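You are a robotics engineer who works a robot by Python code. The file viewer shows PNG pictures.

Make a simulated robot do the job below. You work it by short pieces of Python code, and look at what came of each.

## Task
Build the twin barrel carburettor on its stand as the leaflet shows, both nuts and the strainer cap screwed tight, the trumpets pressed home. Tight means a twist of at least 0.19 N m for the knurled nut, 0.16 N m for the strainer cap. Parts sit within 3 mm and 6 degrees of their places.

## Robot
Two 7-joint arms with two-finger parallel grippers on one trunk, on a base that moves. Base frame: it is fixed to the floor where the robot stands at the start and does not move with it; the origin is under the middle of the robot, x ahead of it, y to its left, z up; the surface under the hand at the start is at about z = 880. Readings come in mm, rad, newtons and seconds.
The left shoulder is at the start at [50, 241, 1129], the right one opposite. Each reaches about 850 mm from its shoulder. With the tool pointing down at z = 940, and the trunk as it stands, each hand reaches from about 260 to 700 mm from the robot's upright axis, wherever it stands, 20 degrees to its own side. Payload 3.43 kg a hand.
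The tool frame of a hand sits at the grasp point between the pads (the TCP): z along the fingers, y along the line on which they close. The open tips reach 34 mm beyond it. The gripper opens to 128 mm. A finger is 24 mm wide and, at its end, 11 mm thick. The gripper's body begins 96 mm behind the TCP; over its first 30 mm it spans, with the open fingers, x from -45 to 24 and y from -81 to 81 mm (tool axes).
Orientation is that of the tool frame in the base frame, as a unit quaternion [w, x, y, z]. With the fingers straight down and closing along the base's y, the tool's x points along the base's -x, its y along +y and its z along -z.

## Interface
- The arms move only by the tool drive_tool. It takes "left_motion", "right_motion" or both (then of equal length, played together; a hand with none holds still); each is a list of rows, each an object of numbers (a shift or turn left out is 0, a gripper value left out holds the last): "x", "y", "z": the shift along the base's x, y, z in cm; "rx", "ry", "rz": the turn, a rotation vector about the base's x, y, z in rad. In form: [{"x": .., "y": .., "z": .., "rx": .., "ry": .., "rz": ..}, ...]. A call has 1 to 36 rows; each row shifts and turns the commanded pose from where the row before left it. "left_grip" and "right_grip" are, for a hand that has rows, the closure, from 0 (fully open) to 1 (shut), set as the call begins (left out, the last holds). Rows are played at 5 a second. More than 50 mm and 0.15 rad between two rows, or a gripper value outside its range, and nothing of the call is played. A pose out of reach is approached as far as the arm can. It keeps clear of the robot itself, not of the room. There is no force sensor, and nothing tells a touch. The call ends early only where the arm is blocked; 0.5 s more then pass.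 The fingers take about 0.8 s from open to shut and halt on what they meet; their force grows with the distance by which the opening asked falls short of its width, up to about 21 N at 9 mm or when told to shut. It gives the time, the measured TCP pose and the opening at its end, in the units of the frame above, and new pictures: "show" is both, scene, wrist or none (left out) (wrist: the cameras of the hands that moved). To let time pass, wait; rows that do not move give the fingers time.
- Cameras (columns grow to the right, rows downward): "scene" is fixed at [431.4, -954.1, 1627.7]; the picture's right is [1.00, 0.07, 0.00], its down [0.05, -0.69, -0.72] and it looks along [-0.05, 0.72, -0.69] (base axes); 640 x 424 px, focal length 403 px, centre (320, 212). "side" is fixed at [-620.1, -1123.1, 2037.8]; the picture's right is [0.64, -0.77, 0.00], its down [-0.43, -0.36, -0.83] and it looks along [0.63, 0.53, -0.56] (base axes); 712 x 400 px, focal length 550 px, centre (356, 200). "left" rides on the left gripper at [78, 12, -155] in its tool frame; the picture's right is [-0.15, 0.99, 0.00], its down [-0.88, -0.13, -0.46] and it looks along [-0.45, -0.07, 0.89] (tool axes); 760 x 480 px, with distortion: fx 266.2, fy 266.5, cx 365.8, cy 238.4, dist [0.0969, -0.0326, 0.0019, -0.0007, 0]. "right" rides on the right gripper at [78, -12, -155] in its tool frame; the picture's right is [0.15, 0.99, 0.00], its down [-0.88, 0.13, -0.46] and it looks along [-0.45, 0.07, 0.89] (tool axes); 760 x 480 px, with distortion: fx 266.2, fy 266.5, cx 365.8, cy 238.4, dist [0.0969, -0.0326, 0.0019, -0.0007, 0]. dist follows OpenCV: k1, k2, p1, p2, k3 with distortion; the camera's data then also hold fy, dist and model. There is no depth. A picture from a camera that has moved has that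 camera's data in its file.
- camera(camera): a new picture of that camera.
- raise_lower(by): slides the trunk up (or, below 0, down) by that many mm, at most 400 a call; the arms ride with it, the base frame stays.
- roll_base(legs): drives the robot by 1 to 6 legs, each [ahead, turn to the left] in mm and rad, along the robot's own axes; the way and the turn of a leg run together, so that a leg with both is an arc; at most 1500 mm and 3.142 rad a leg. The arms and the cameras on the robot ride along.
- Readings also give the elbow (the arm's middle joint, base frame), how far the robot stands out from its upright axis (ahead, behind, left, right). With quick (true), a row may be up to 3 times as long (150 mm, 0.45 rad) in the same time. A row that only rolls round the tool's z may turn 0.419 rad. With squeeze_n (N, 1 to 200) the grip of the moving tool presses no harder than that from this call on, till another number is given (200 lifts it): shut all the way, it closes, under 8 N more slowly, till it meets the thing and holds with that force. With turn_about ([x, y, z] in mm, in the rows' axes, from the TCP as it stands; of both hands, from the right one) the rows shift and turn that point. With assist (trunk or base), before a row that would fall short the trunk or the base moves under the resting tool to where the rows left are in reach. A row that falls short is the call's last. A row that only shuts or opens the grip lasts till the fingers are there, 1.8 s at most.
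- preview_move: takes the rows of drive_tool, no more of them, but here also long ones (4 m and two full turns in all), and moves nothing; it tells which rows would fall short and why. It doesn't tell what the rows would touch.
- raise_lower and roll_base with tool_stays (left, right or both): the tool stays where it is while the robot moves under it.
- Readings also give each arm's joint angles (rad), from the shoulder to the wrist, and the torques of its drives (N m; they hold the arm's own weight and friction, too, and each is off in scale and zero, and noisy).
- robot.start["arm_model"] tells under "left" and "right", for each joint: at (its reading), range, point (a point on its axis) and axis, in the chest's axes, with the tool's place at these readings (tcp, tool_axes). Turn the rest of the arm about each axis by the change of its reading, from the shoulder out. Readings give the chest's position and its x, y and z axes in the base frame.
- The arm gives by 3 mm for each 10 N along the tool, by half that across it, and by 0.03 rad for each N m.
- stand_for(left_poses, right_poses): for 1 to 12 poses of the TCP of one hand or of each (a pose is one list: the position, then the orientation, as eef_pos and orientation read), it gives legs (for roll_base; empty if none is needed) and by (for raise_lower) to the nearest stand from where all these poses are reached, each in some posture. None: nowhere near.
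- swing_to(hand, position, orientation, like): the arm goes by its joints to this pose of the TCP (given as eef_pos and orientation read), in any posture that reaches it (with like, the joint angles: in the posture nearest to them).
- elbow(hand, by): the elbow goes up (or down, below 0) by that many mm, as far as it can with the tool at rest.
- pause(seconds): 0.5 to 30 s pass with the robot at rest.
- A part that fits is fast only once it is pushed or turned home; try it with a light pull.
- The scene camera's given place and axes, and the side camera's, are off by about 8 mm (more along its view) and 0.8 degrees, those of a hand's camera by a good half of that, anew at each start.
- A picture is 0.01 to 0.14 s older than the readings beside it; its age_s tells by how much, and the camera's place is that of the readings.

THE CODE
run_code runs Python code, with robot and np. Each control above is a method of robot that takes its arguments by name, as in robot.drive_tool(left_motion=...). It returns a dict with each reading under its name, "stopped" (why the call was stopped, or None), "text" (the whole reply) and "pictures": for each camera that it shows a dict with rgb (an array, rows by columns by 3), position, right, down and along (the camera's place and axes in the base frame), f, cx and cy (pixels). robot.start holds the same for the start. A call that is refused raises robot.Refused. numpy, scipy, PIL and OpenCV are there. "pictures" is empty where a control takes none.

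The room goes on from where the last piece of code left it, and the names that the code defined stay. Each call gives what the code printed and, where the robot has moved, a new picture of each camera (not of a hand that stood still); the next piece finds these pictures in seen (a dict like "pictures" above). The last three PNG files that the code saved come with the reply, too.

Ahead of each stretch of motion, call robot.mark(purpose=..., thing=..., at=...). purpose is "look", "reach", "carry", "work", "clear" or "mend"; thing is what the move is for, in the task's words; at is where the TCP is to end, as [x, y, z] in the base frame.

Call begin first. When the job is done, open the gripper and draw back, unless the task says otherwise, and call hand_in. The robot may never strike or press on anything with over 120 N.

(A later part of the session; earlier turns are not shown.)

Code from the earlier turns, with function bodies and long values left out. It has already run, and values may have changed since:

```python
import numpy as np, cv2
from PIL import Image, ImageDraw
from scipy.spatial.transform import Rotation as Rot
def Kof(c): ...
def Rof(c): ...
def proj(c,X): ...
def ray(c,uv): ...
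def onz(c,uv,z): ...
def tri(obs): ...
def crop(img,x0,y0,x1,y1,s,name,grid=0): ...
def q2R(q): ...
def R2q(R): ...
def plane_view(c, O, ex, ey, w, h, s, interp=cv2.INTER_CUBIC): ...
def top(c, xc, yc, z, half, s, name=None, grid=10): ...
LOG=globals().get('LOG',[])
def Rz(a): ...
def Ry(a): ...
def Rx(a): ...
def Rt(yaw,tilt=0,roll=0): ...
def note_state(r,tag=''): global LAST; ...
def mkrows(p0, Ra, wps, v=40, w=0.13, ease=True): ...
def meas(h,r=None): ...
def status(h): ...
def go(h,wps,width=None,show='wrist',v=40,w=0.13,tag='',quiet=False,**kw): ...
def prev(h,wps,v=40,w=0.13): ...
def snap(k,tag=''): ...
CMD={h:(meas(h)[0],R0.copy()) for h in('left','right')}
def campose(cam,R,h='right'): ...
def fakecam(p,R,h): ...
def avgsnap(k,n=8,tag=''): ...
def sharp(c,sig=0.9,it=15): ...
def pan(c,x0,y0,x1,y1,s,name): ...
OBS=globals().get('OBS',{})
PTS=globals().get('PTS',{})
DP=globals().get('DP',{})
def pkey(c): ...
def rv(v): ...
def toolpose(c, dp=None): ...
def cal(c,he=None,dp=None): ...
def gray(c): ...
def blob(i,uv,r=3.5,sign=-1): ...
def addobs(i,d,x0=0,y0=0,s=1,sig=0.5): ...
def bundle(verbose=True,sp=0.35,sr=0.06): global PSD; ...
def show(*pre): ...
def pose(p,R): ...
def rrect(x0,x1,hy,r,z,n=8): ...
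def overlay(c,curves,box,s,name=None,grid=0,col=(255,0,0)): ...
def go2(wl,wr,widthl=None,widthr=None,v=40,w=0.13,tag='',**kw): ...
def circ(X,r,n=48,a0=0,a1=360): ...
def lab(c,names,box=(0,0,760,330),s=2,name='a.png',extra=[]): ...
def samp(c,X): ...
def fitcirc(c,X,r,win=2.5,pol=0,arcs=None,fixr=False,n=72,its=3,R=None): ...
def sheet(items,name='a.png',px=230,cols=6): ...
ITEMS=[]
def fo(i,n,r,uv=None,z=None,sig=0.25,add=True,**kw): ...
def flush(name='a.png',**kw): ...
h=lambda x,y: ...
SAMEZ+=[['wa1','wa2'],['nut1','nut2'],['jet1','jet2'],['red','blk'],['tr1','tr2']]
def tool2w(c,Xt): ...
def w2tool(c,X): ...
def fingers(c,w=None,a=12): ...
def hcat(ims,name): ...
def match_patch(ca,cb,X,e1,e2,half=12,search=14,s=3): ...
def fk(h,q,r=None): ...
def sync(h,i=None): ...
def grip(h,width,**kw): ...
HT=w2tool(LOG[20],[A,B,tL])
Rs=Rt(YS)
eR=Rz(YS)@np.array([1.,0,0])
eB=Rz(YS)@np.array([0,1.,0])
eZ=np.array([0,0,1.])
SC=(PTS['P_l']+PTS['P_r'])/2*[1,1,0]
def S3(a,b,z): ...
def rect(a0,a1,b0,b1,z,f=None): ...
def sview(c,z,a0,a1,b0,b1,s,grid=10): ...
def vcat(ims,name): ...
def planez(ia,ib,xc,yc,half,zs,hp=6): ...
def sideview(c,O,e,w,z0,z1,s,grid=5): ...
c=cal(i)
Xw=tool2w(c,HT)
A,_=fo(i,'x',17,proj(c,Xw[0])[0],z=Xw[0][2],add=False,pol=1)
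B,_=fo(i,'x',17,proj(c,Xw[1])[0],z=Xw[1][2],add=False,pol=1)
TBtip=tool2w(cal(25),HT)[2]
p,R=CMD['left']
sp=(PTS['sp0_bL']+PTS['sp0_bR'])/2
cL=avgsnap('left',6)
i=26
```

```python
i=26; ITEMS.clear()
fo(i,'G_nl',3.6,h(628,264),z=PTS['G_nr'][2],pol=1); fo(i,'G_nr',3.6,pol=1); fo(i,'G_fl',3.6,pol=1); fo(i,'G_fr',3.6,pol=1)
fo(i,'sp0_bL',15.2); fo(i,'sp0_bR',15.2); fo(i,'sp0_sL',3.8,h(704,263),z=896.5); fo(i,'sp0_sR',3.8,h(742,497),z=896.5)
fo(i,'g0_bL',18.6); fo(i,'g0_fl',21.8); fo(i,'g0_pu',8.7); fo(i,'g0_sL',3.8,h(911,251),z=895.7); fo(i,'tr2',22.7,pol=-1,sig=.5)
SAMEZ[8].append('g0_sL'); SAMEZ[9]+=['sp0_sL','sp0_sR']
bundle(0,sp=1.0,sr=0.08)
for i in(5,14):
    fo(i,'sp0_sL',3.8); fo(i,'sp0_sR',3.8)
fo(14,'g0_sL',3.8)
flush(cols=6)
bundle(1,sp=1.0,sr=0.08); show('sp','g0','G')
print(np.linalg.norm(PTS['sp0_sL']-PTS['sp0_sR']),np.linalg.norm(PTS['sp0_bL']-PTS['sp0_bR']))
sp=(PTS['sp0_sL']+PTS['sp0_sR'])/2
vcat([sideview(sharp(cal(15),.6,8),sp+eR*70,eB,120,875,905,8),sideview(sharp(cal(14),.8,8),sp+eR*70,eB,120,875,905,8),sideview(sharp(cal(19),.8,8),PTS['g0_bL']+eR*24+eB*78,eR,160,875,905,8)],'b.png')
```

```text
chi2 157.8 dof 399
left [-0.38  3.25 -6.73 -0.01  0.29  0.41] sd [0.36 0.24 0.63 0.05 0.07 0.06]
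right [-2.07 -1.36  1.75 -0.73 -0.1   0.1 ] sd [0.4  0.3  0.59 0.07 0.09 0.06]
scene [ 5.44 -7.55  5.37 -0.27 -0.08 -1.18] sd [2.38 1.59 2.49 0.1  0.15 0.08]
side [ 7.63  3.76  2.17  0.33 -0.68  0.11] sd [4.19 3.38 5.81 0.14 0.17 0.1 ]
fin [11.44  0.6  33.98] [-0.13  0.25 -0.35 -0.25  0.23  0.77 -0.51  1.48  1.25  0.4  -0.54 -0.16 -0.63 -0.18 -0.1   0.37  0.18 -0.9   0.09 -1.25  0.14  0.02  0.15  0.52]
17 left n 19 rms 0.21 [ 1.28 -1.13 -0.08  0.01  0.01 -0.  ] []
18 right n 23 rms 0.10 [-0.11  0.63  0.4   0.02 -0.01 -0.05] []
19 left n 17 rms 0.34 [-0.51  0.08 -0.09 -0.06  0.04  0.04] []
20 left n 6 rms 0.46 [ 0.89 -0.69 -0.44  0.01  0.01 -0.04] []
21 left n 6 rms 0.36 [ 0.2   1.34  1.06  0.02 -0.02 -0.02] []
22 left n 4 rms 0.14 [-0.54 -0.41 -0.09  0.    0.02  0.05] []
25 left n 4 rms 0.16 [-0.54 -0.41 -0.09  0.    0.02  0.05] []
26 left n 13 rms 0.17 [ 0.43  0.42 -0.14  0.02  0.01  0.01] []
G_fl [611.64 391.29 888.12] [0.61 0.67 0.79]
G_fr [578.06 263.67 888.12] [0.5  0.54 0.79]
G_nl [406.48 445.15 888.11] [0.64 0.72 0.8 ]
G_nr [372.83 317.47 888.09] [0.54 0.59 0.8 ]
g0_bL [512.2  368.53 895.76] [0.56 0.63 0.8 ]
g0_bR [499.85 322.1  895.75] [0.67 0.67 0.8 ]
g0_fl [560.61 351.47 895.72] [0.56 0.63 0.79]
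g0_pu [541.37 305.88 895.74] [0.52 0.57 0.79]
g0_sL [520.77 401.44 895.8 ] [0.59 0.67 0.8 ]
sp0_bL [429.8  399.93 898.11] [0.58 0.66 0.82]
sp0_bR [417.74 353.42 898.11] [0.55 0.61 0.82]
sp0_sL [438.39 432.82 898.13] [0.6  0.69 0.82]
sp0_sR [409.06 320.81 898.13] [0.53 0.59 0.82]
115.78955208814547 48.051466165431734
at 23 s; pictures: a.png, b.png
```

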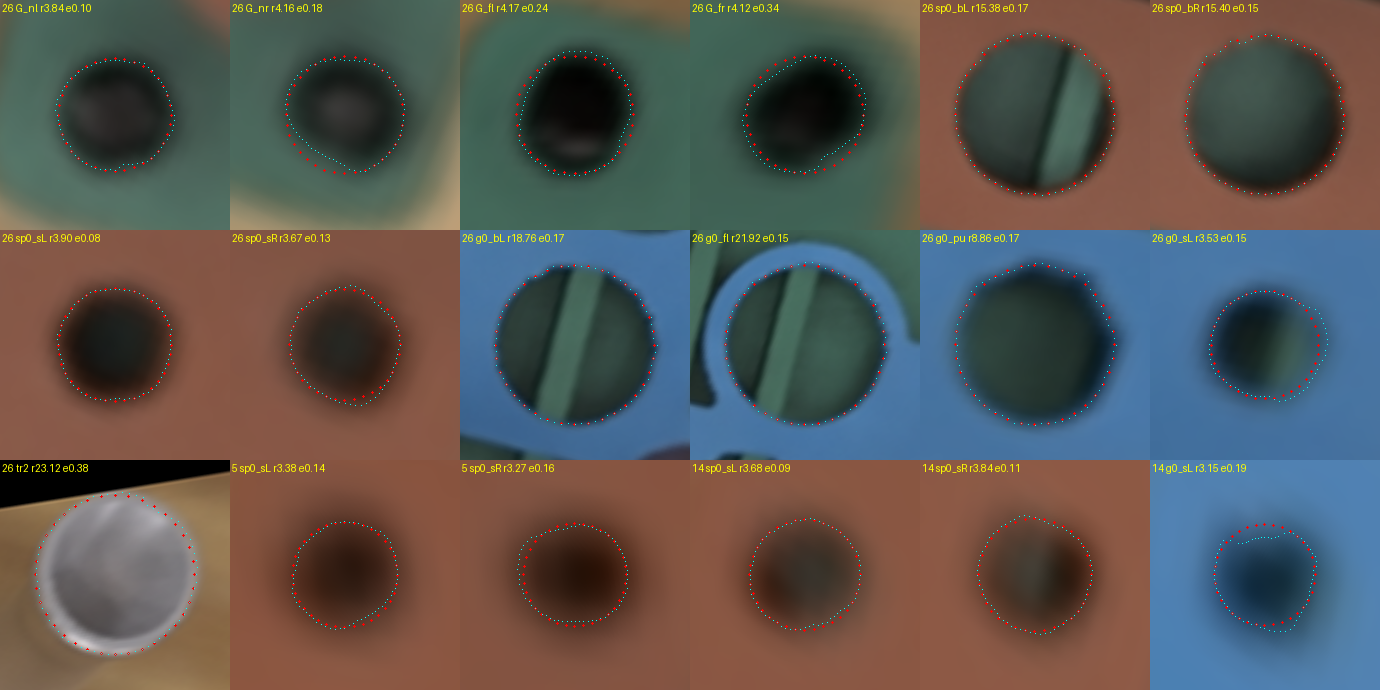

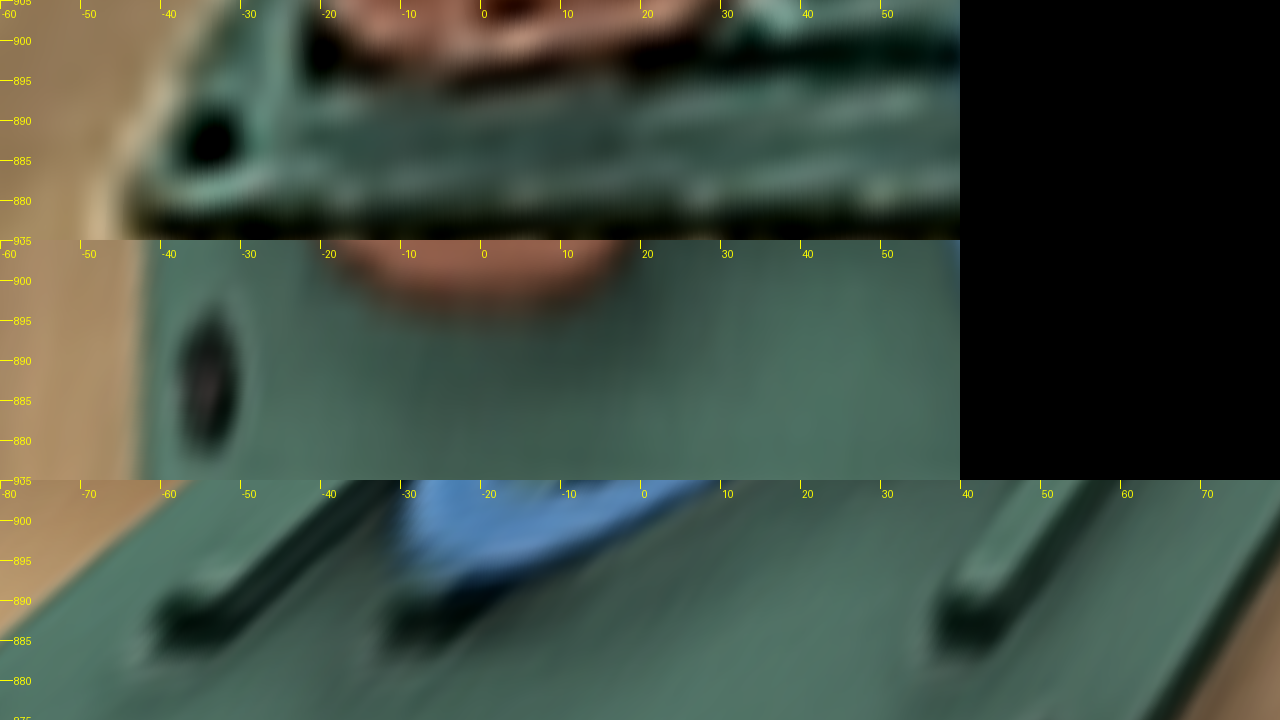

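```python
sync('left',26)
d=PTS['sp0_sR']-PTS['sp0_sL']; a_sp=np.degrees(np.arctan2(d[1],d[0])); print(sp,a_sp)
g=sp+eR*1.0
go('left',[([g[0],g[1],940],Rt(a_sp),25),([g[0],g[1],925],None,8)],width=72,show=None)
cL=avgsnap('left',4); i=cL['id']
fo(i,'G_nl',3.8,pol=1); fo(i,'G_fl',3.8,pol=1); fo(i,'g0_fl',21.8); fo(i,'g0_sL',3.6);fo(i,'sp0_bL',15.2); fo(i,'sp0_bR',15.2); fo(i,'sp0_sL',3.8); flush()
bundle(0,sp=1.0,sr=0.08); print(i,toolpose(LOG[i])[0],DP[pkey(LOG[i])],w2tool(LOG[i],[PTS['sp0_sL'],PTS['sp0_sR']]))
```

```text
[423.73 376.82 898.13] -104.67106598299246
left t 24.8 pos [422.5 375.2 924. ] err [-0.97 -0.65 -1.  ] roterr(deg) [ 0.2   0.3  -0.28] w 72.0 stopped None
   q [1.714, 2.049, -1.826, 2.126, 1.447, -1.503, -1.307] tau [1.77, -2.16, 6.31, 0.13, -0.16, -0.09, -0.08] chest [0.4, -0.4, 1208.2]
   pics [] rows 4
27 [422.37 375.58 924.59] [-0.13  0.38  0.59  0.   -0.01  0.02] [[ 59.26   0.94  26.62]
 [-56.49   1.51  26.32]]
at 25 s; pictures: scene, left, side, a.png
```

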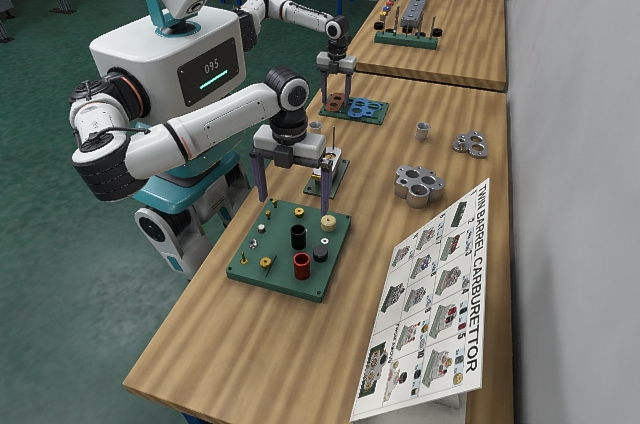

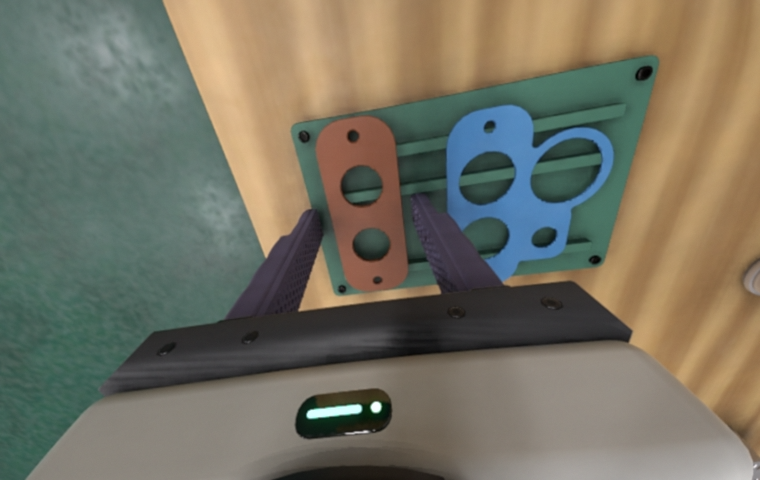

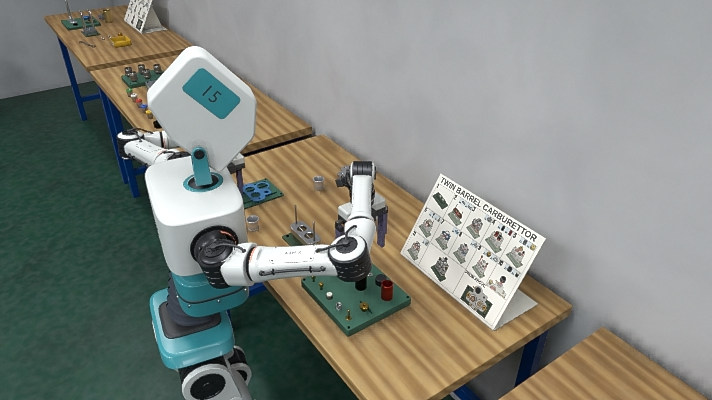

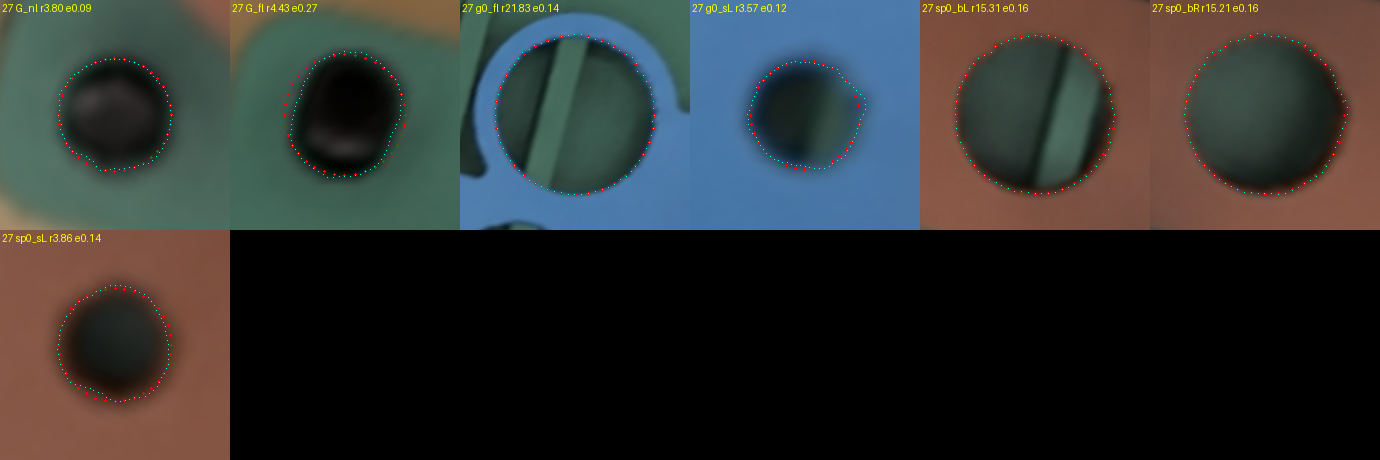

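```python
grip('left',0)
sync('left',27); p,R=CMD['left']
TC=(PTS['tb_bL']+PTS['tb_bR'])/2
tgt=TC-Rs@np.array([1.4,0,0])
robot.mark(purpose='carry',thing='brown spacer',at=[tgt[0],tgt[1],973])
go('left',[(p+[0,0,20],None,12),(p+[0,-25,80],Rs,35),([415,110,1064],Rs,46),([tgt[0],tgt[1]+8,1064],Rs,35),([tgt[0],tgt[1],1053],Rs,8)],show=None)
cL=avgsnap('left',6); i=cL['id']; print(i)
PTS['tipL']=S3(-58,0,1015.7)+TC*[1,1,0]-SC; PTS['tipR']=S3(58,0,1015.7)+TC*[1,1,0]-SC
lab(i,[n for n in PTS if n[0] in 'S' or n[:2] in('b0','tr','ti')],name='a.png')
```

```text
left t 26.3 pos [422.4 375.7 925.6] err [-1.07 -0.15  0.6 ] roterr(deg) [ 0.2   0.3  -0.28] w 53.2 stopped None
   q [1.712, 2.051, -1.824, 2.129, 1.447, -1.503, -1.307] tau [2.29, -2.09, 5.88, -0.18, -0.16, 0.0, -0.08] chest [0.2, -0.3, 1208.2]
left t 30.1 pos [ 410.3  -39.4 1054.8] err [ 0.55 -0.54  1.8 ] roterr(deg) [-0.34 -0.12 -0.2 ] w 53.2 stopped None
   q [1.813, 0.693, -1.576, 2.007, 1.799, -1.621, -0.077] tau [12.67, -1.88, 6.19, -1.84, -0.24, 0.07, -0.07] chest [0.2, -0.5, 1208.1]
   pics [] rows 17
28
at 30 s; pictures: scene, left, side, a.png
```

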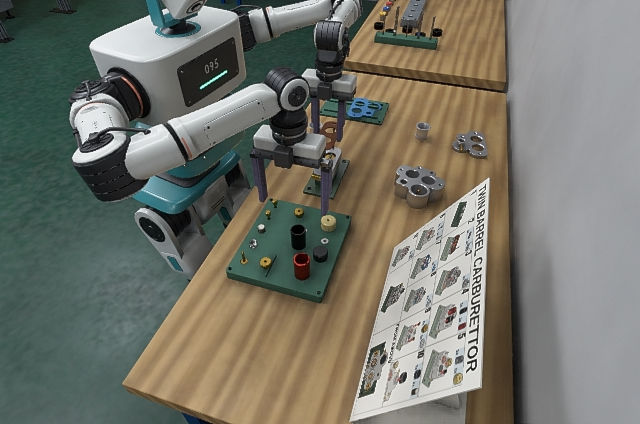

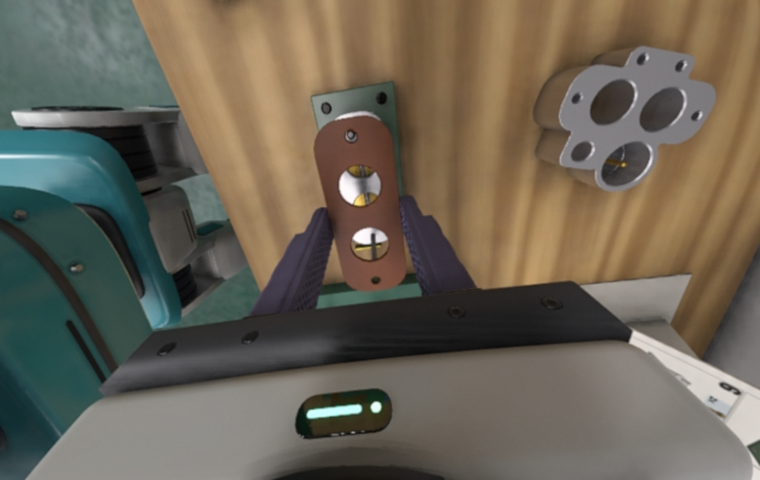

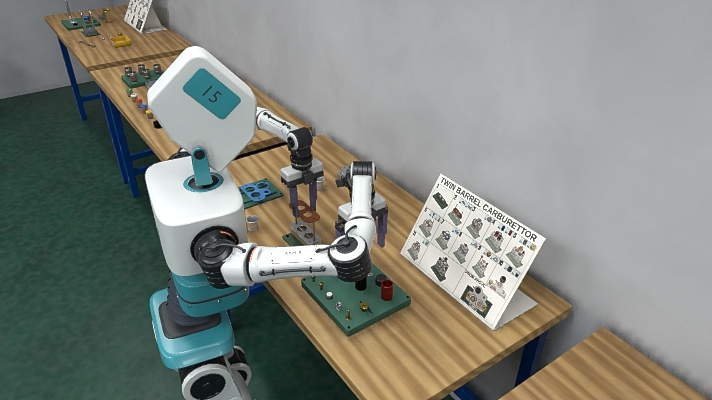

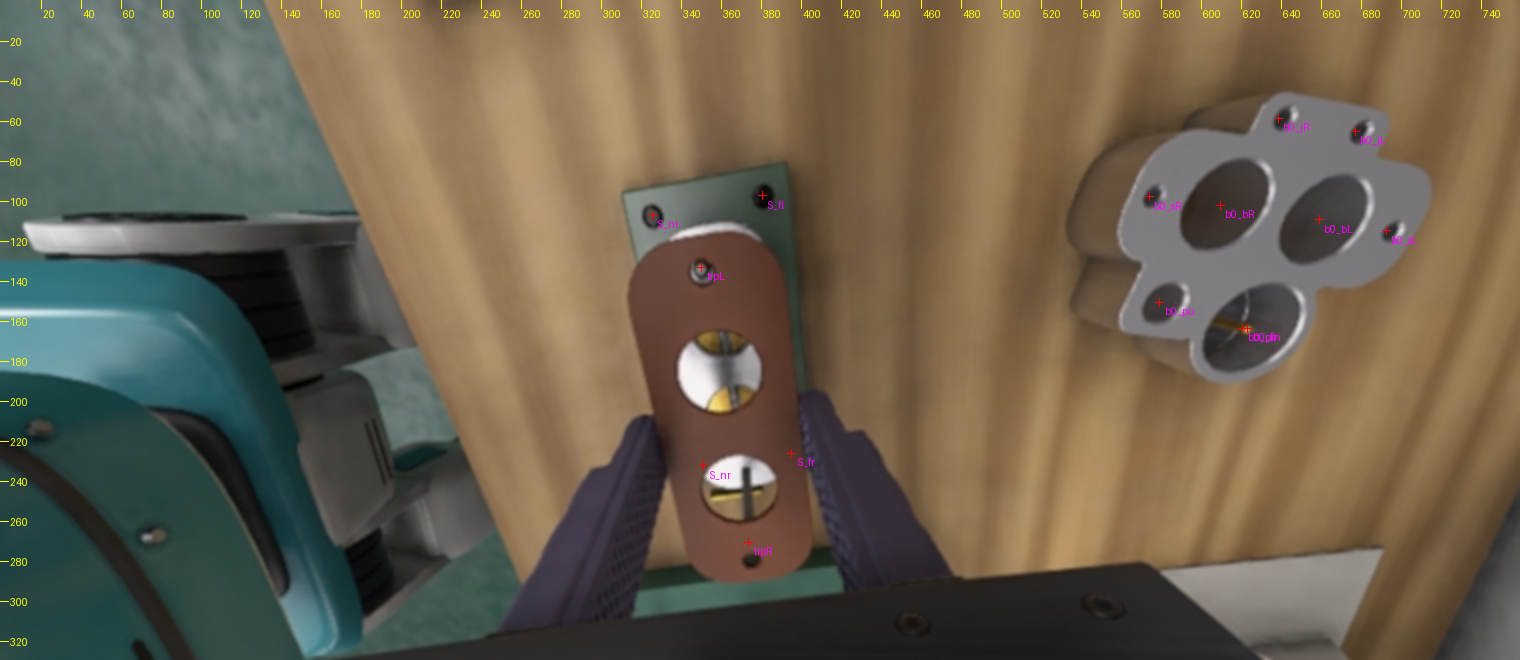

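```python
i=28
fo(i,'S_nl',5.6,pol=1); fo(i,'S_fl',5.6,pol=1)
for n,r_ in(('b0_bR',18.2),('b0_bL',18.2),('b0_pu',9.3),('b0_fl',21.6)): fo(i,n,r_,pol=1,sig=.5)
for n in('b0_sR','b0_sL','b0_jR','b0_jL'): fo(i,n,3.4,pol=1,sig=.6)
addobs(i,dict(b0_pin=(1247,329)),0,0,2,sig=1)
bundle(0,sp=1.0,sr=0.08); c=cal(i); print(DP[pkey(c)],toolpose(c)[0],np.degrees(Rot.from_matrix(toolpose(c)[1]@Rs.T).as_rotvec()))
Xw=tool2w(c,[[59.3,0,26.6],[-56.5,0,26.3],[25.3,0,26.5],[-22.7,0,26.4]])
E=[fo(i,'x',r_,proj(c,X)[0],z=X[2],add=False,win=1.8,pol=pl_)[0] for X,r_,pl_ in zip(Xw,(3.8,3.8,15.3,15.3),(1,1,0,0))]; flush()
print(np.array(E),w2tool(c,E)); print(PTS['tipL'],PTS['tipR'])
hcat([top(sharp(c,.8,10),*PTS['tipL'],12,25,grid=2),top(sharp(c,.8,10),*E[0],12,25,grid=2)],'b.png')
print(np.linalg.norm(E[0]-E[1]),np.linalg.norm(E[2]-E[3]))
```

```text
[-0.06  0.56 -1.39  0.02  0.02 -0.03] [ 410.24  -38.84 1053.41] [-0.25 -0.15 -0.16]
[[ 425.74   19.61 1026.6 ]
 [ 395.91  -93.92 1027.32]
 [ 416.98  -13.75 1026.82]
 [ 404.88  -59.97 1027.1 ]] [[ 60.57  -0.17  26.59]
 [-56.82   0.23  26.3 ]
 [ 26.08  -0.04  26.5 ]
 [-21.7    0.16  26.4 ]]
[ 424.87   18.59 1015.7 ] [ 395.34  -93.59 1015.7 ]
117.38680357539968 47.78117307754313
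at 30 s; pictures: a.png, b.png
```

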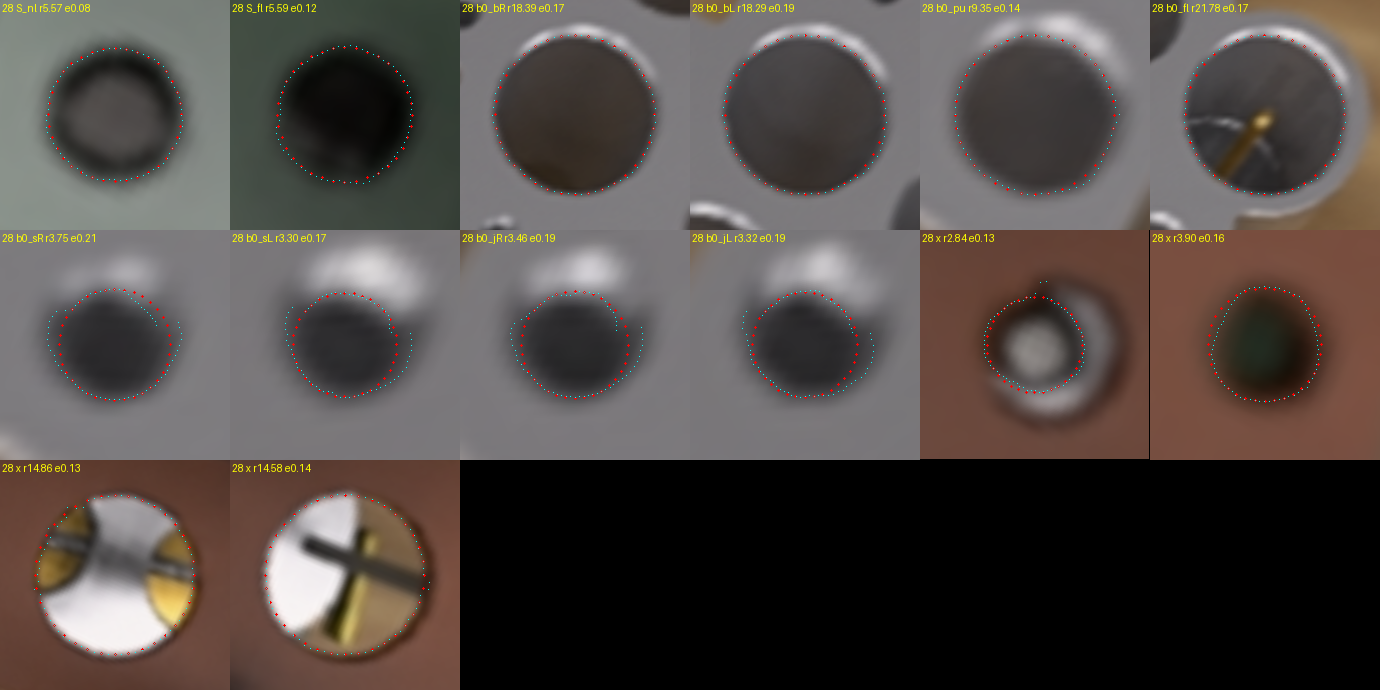

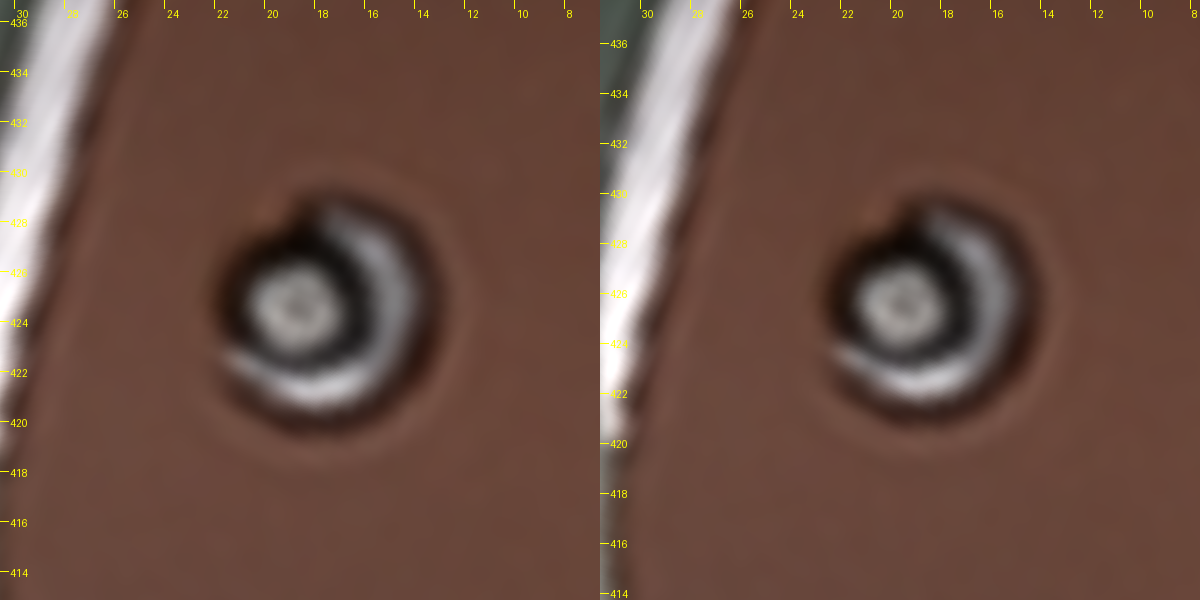

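```python
sync('left',28); p,R=CMD['left']; p28=p.copy()
Rn=rv([0.2,0.1,0.1])@R
go('left',[(p+[-0.7,0.2,-2],Rn),(p+[-0.7,0.2,-20],None,6)],show=None)
cL=avgsnap('left',4); i=cL['id']; print(i)
crop(sharp(cL,.8,8)['rgb'],300,95,430,305,5,'a.png')
```

```text
left t 31.4 pos [ 408.6  -39.4 1034.4] err [-0.94 -0.76  0.99] roterr(deg) [0.05 0.05 0.27] w 53.1 stopped None
   q [1.777, 0.691, -1.599, 2.021, 1.756, -1.593, -0.061] tau [12.99, -0.9, 6.12, -1.69, -0.24, 0.1, -0.12] chest [0.2, -0.3, 1208.1]
   pics [] rows 4
29
at 31 s; pictures: scene, left, side, a.png
```

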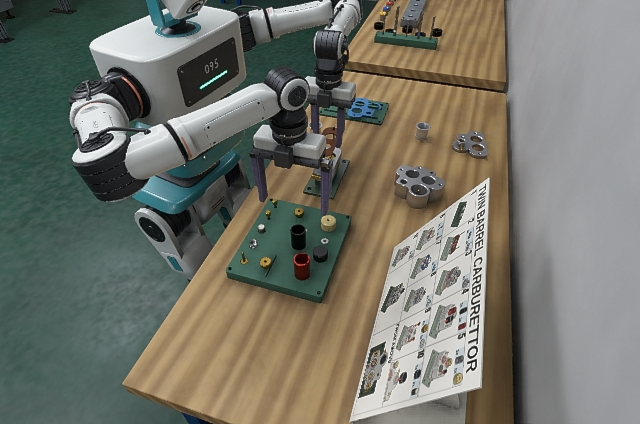

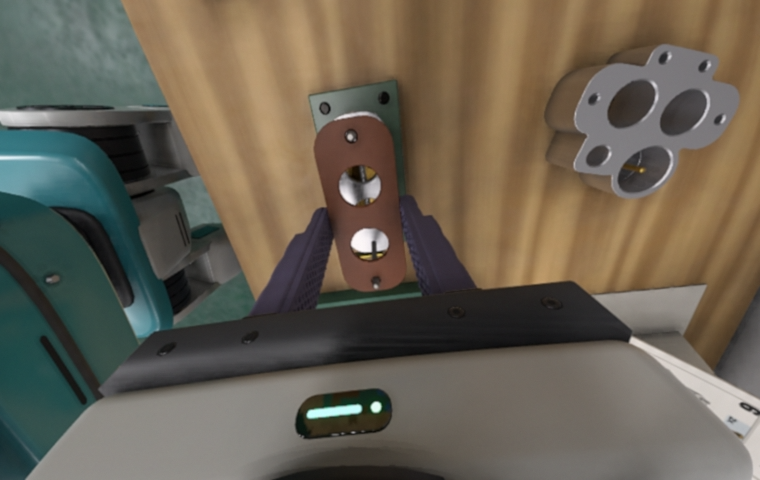

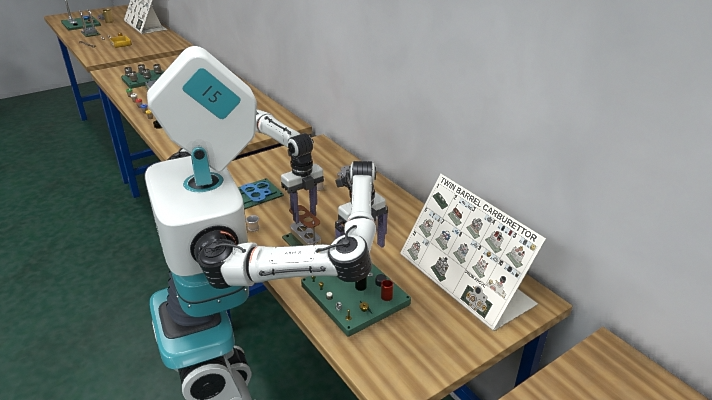

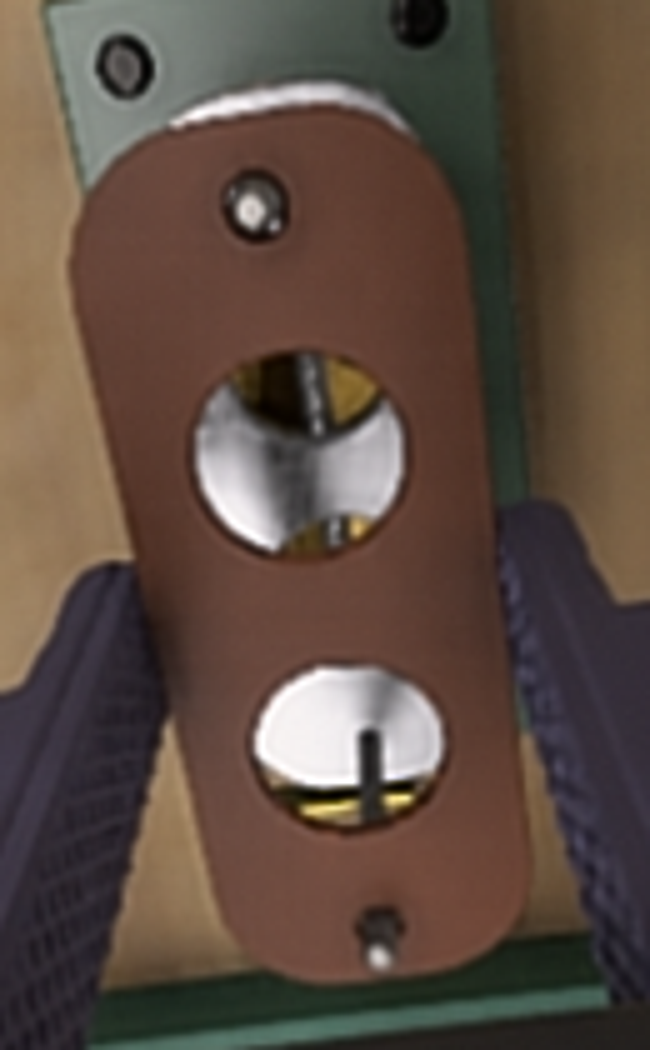

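```python
p,R=CMD['left']
go('left',[([p[0],p[1],985],None,16),([p[0],p[1],973],None,6)],show=None)
grip('left',80)
cL=avgsnap('left',4); i=cL['id']; print(i)
crop(sharp(cL,.8,8)['rgb'],280,85,450,305,4,'a.png')
BC=(PTS['b0_bL']+PTS['b0_bR']+PTS['b0_sL']+PTS['b0_sR'])/4
d=(PTS['b0_sR']-PTS['b0_sL'])+(PTS['b0_bR']-PTS['b0_bL']); a_b=np.degrees(np.arctan2(d[1],d[0])); print(BC,a_b)
bR=Rz(a_b)@np.array([1.,0,0]); bB=Rz(a_b)@np.array([0,1.,0])
for n in PTS:
    if n.startswith('b0'): print(n,(PTS[n]-BC)@np.array([bR,bB,eZ]).T)
def lview(c,C,er,eb,a0,a1,b0,b1,s,grid=10):
    im=Image.fromarray(plane_view(c,C+a0*er+b1*eb,er,-eb,a1-a0,b1-b0,s)); d=ImageDraw.Draw(im)
    for a in range(int(np.ceil(a0/grid))*grid,int(a1)+1,grid): d.line([((a-a0)*s,0),((a-a0)*s,8)],fill=(255,255,0)); d.text(((a-a0)*s+2,8),str(a),fill=(255,255,0))
    for b in range(int(np.ceil(b0/grid))*grid,int(b1)+1,grid): d.line([(0,(b1-b)*s),(8,(b1-b)*s)],fill=(255,255,0)); d.text((10,(b1-b)*s-5),str(b),fill=(255,255,0))
    return im
lview(sharp(cal(28),.8,8),BC,bR,bB,-85,85,-60,90,7).save('b.png')
```

```text
left t 32.8 pos [408.9 -39.1 975.9] err [-0.64 -0.46  2.9 ] roterr(deg) [0.05 0.05 0.27] w 53.1 stopped None
   q [1.689, 0.691, -1.696, 2.039, 1.63, -1.485, -0.052] tau [10.77, -1.03, 4.84, -1.1, -0.17, 0.38, -0.08] chest [-0.6, -0.4, 1208.2]
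   pics [] rows 6
left t 33.8 pos [409.1 -39.6 972.5] err [-0.44 -0.96 -0.5 ] roterr(deg) [0.05 0.05 0.27] w 80.3 stopped None
   q [1.684, 0.691, -1.7, 2.039, 1.625, -1.482, -0.052] tau [13.95, -0.54, 6.52, -0.79, -0.21, 0.0, -0.03] chest [-0.1, -0.6, 1207.9]
30
[669.48 -77.46 924.38] 148.5200285022785
b0_bL [-23.97  -0.08   0.01]
b0_bR [24.14 -0.18 -0.03]
b0_jL [-18.12 -35.05   0.  ]
b0_jR [ 18.11 -35.03   0.01]
b0_pin [-19.3   51.16  -1.85]
b0_pu [29.48 43.77  0.02]
b0_sR [57.82  0.18  0.02]
b0_sL [-57.99   0.08   0.  ]
b0_fl [-19.85  50.86   0.01]
at 34 s; pictures: scene, left, side, a.png, b.png
```

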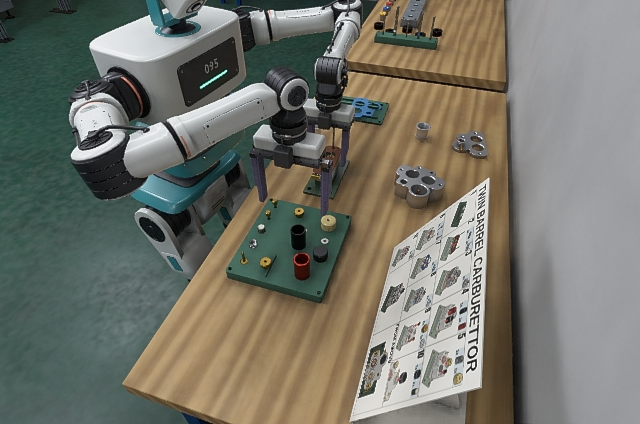

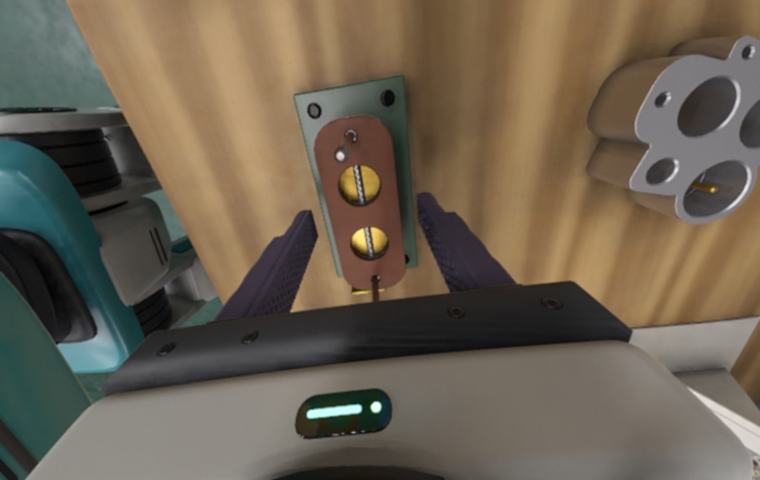

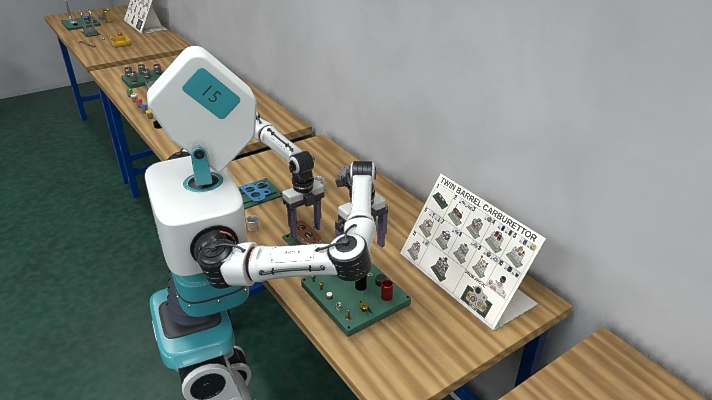

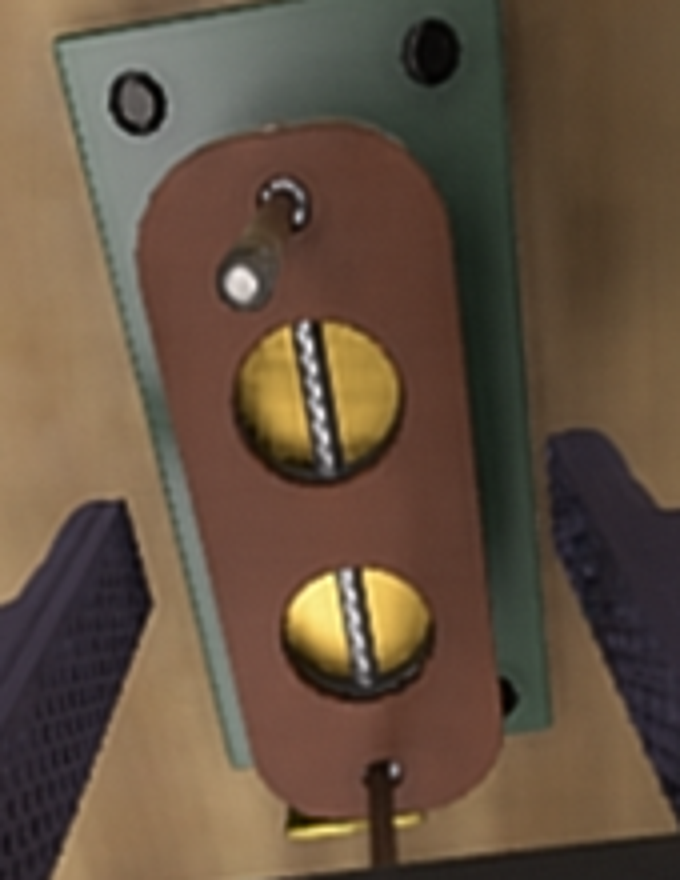

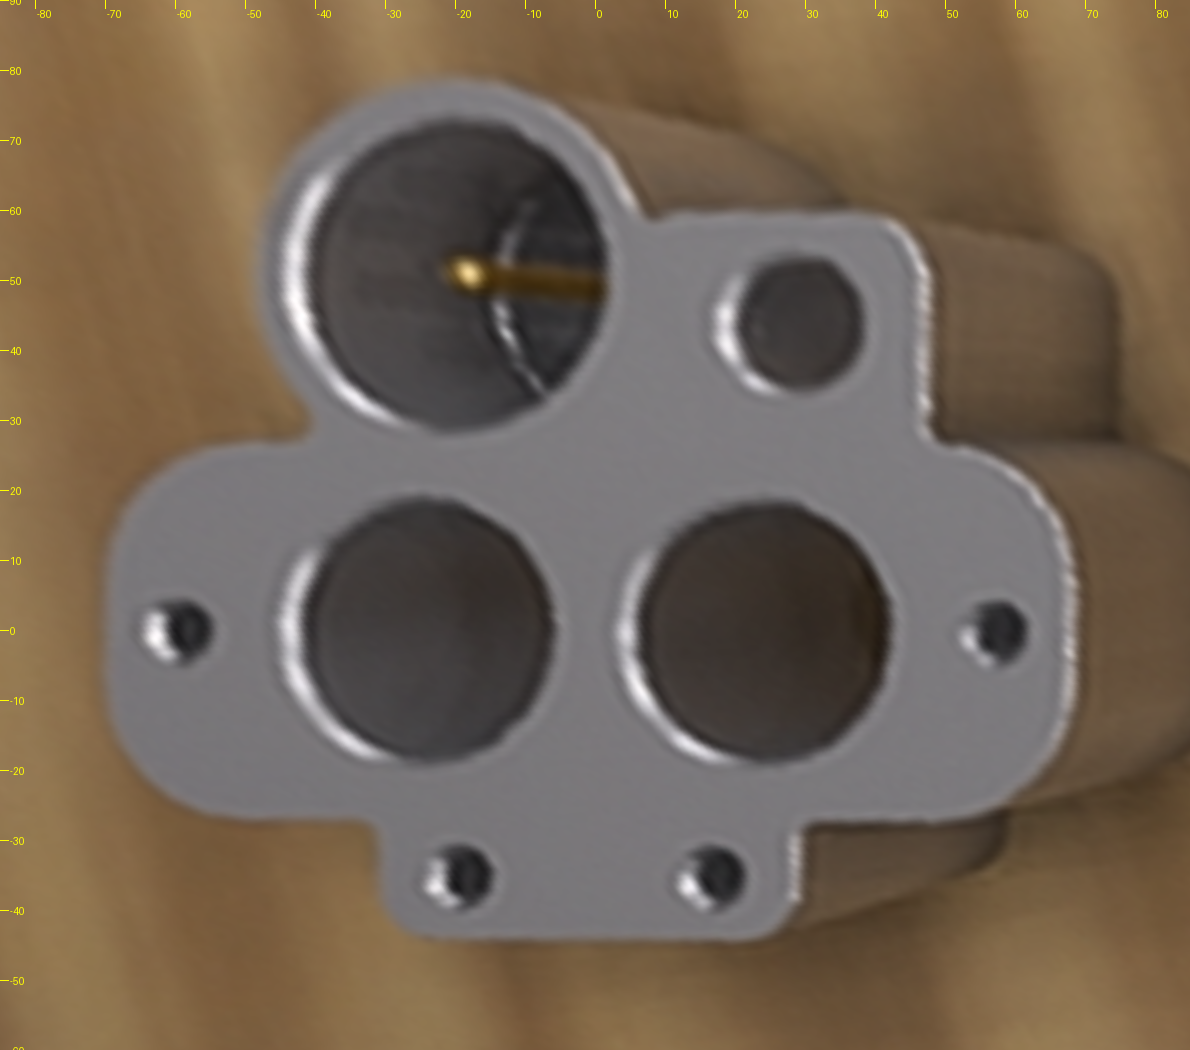

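```python
i=30
fo(i,'S_nl',5.6,pol=1); fo(i,'S_fl',5.6,pol=1); fo(i,'b0_bR',18.2,pol=1,sig=.6); fo(i,'b0_pu',9.3,pol=1,sig=.6); ITEMS.clear()
bundle(0,sp=1.0,sr=0.08); sync('left',30)
gB=BC+20.5*bR+8*bB; RB=Rt(a_b-360); print(gB)
p,R=CMD['left']
W=[([p[0],p[1],1050],None,30),([p[0]+50,p[1]-8,1070],Rt(-125)),([gB[0]-25,gB[1]+3,1030],Rt(-203)),([gB[0],gB[1],990],RB,25)]
prev('left',W+[([gB[0],gB[1],922],None)])
robot.mark(purpose='reach',thing='main body',at=[gB[0],gB[1],922])
go('left',W,width=128,w=0.14,show=None)
cL=avgsnap('left',6); i=cL['id']; print(i)
lab(i,[n for n in PTS if n[0] in 'ST' or n[:2] in('b0','tr','ti','c0')],name='a.png')
```

```text
[647.82 -73.57 924.38]
21 every row is in reach
left t 37.9 pos [646.2 -73.4 990.6] err [-1.62  0.17  0.6 ] roterr(deg) [-0.08  0.14  0.27] w 128.1 stopped None
   q [1.602, 0.37, -1.564, 0.878, 1.585, -1.604, -2.745] tau [19.62, -0.42, 4.96, -0.65, -0.23, 0.14, -0.07] chest [0.5, -0.3, 1208.1]
   pics [] rows 18
31
at 38 s; pictures: scene, left, side, a.png
```

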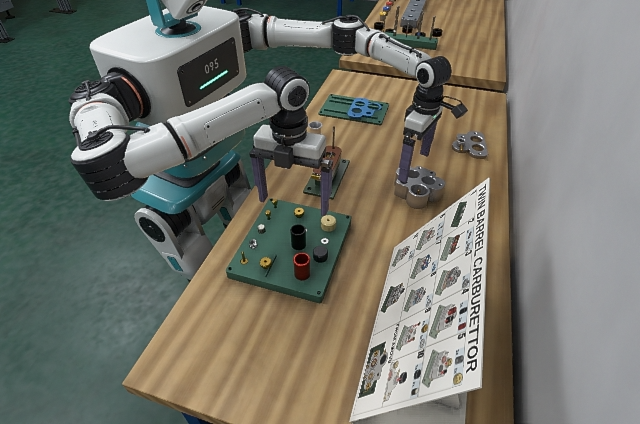

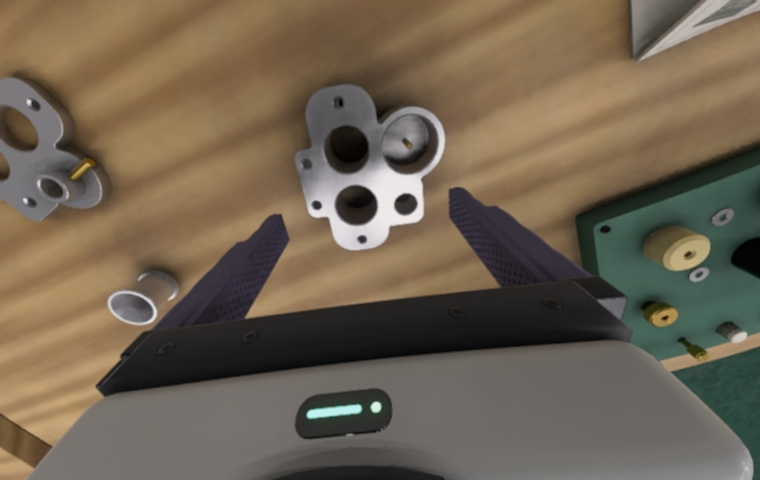

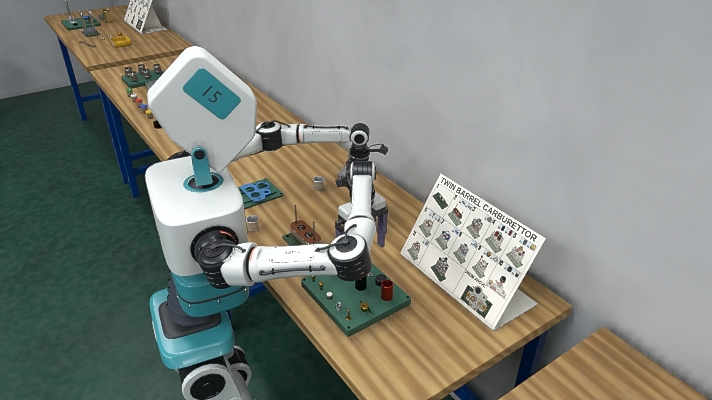

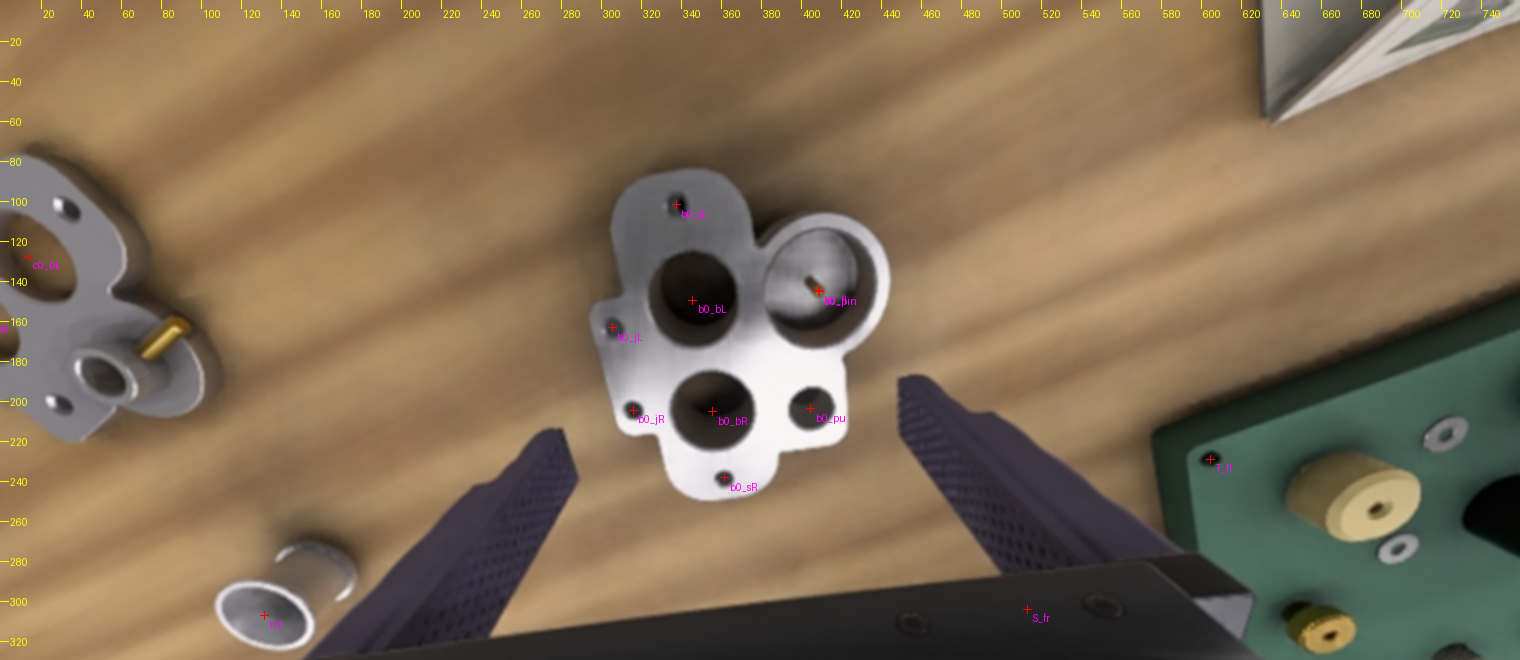

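```python
i=31
for n,r_ in(('b0_bR',19),('b0_bL',19),('b0_pu',10),('b0_fl',22.5)): fo(i,n,r_,pol=1,sig=.4)
for n in('b0_sR','b0_sL','b0_jR'): fo(i,n,4.3,pol=1,sig=.5)
fo(i,'tr2',22.7,pol=-1,sig=.3); fo(i,'T_fl',3.7,pol=1,sig=.4); fo(i,'wa1',8.8,pol=-1,sig=.3); fo(i,'wa2',8.8,pol=-1,sig=.3)
addobs(i,dict(nut1=(1330,635),flo=(1380,508),c0_boss=(105,376),c0_sL=(68,210),c0_pu=(60,404)),0,0,2,sig=.7)
addobs(10,dict(c0_sL=(1322,367),c0_pu=(1240,283),c0_sR=(1302,265)),215,80,5,sig=.7); addobs(11,dict(c0_boss=(800,124),c0_sR=(777,75),c0_sL=(897,135),c0_pu=(748,117)),215,155,6,sig=.7)
SAMEZ[7]+=['c0_sL','c0_sR','c0_pu']
flush()
bundle(1,sp=1.0,sr=0.08); show('b0','c0','wa','flo','nut')
print(toolpose(LOG[i])[0])
lview(sharp(cal(31),.8,8),BC+[0,0,1.3],bR,bB,-85,85,-60,90,7).save('b.png')
```

```text
chi2 193.3 dof 482
left [-0.41  3.24 -6.84 -0.02  0.31  0.42] sd [0.34 0.22 0.6  0.04 0.06 0.06]
right [-2.08 -1.37  1.68 -0.73 -0.09  0.1 ] sd [0.4  0.3  0.58 0.07 0.09 0.06]
scene [ 5.63 -7.85  6.02 -0.28 -0.06 -1.18] sd [2.2  1.52 2.41 0.1  0.13 0.07]
side [ 6.12  4.1   1.89  0.32 -0.73  0.09] sd [4.01 3.28 5.47 0.14 0.16 0.09]
fin [11.45  0.62 33.98] [-0.1   0.31 -0.32 -0.19  0.19  0.75 -0.52  1.46  1.27  0.39 -0.52 -0.16 -0.6  -0.21 -0.06  0.36  0.18 -0.84  0.1  -1.2   0.14  0.01  0.16  0.51]
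21 left n 6 rms 0.30 [ 0.09  1.23  1.21  0.02 -0.02 -0.  ] []
22 left n 4 rms 0.13 [-0.65 -0.52  0.07 -0.    0.02  0.06] []
25 left n 4 rms 0.14 [-0.65 -0.52  0.07 -0.    0.02  0.06] []
26 left n 13 rms 0.15 [ 0.37  0.2  -0.16  0.01  0.01  0.01] []
27 left n 7 rms 0.09 [-0.22  0.29  0.65  0.   -0.01  0.02] []
28 left n 11 rms 0.18 [-0.2   0.52 -1.45  0.02  0.03 -0.04] []
30 left n 4 rms 0.19 [ 1.07  0.57  0.23  0.   -0.01  0.03] []
31 left n 16 rms 0.42 [ 0.25  0.04  0.11 -0.05  0.02 -0.06] []
b0_bL [689.63 -89.94 924.56] [0.45 0.46 0.68]
b0_bR [648.79 -64.69 924.51] [0.38 0.37 0.68]
b0_fl [ 659.6  -131.22  924.55] [0.45 0.46 0.68]
b0_jL [703.05 -57.05 924.55] [0.53 0.55 0.68]
b0_jR [672.17 -38.09 924.55] [0.39 0.39 0.68]
b0_pin [ 659.18 -131.24  922.51] [0.88 0.8  1.12]
b0_pu [621.31 -99.39 924.56] [0.37 0.38 0.68]
b0_sL [ 718.63 -107.78  924.55] [0.49 0.49 0.68]
b0_sR [619.91 -47.32 924.58] [0.37 0.37 0.68]
c0_bL [882.11 124.64 888.83] [2.29 3.29 2.33]
c0_bR [887.64 172.57 888.83] [2.33 3.42 2.33]
c0_boss [827.03 131.73 909.15] [2.16 4.42 4.08]
c0_pu [844.76 183.55 888.82] [1.44 2.85 2.33]
c0_sL [878.75  91.68 888.83] [1.66 2.09 2.33]
c0_sR [891.73 208.73 888.83] [2.83 4.08 2.33]
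flo [ 420.63 -264.16  930.62] [0.41 0.42 0.78]
nut1 [ 345.26 -229.92  923.98] [0.39 0.43 0.79]
nut2 [ 284.51 -396.16  923.98] [0.48 0.61 0.8 ]
wa1 [ 358.94 -280.62  907.52] [0.41 0.45 0.73]
wa2 [ 414.42 -313.05  907.49] [0.43 0.46 0.73]
[646.45 -73.36 990.71]
at 38 s; pictures: a.png, b.png
```

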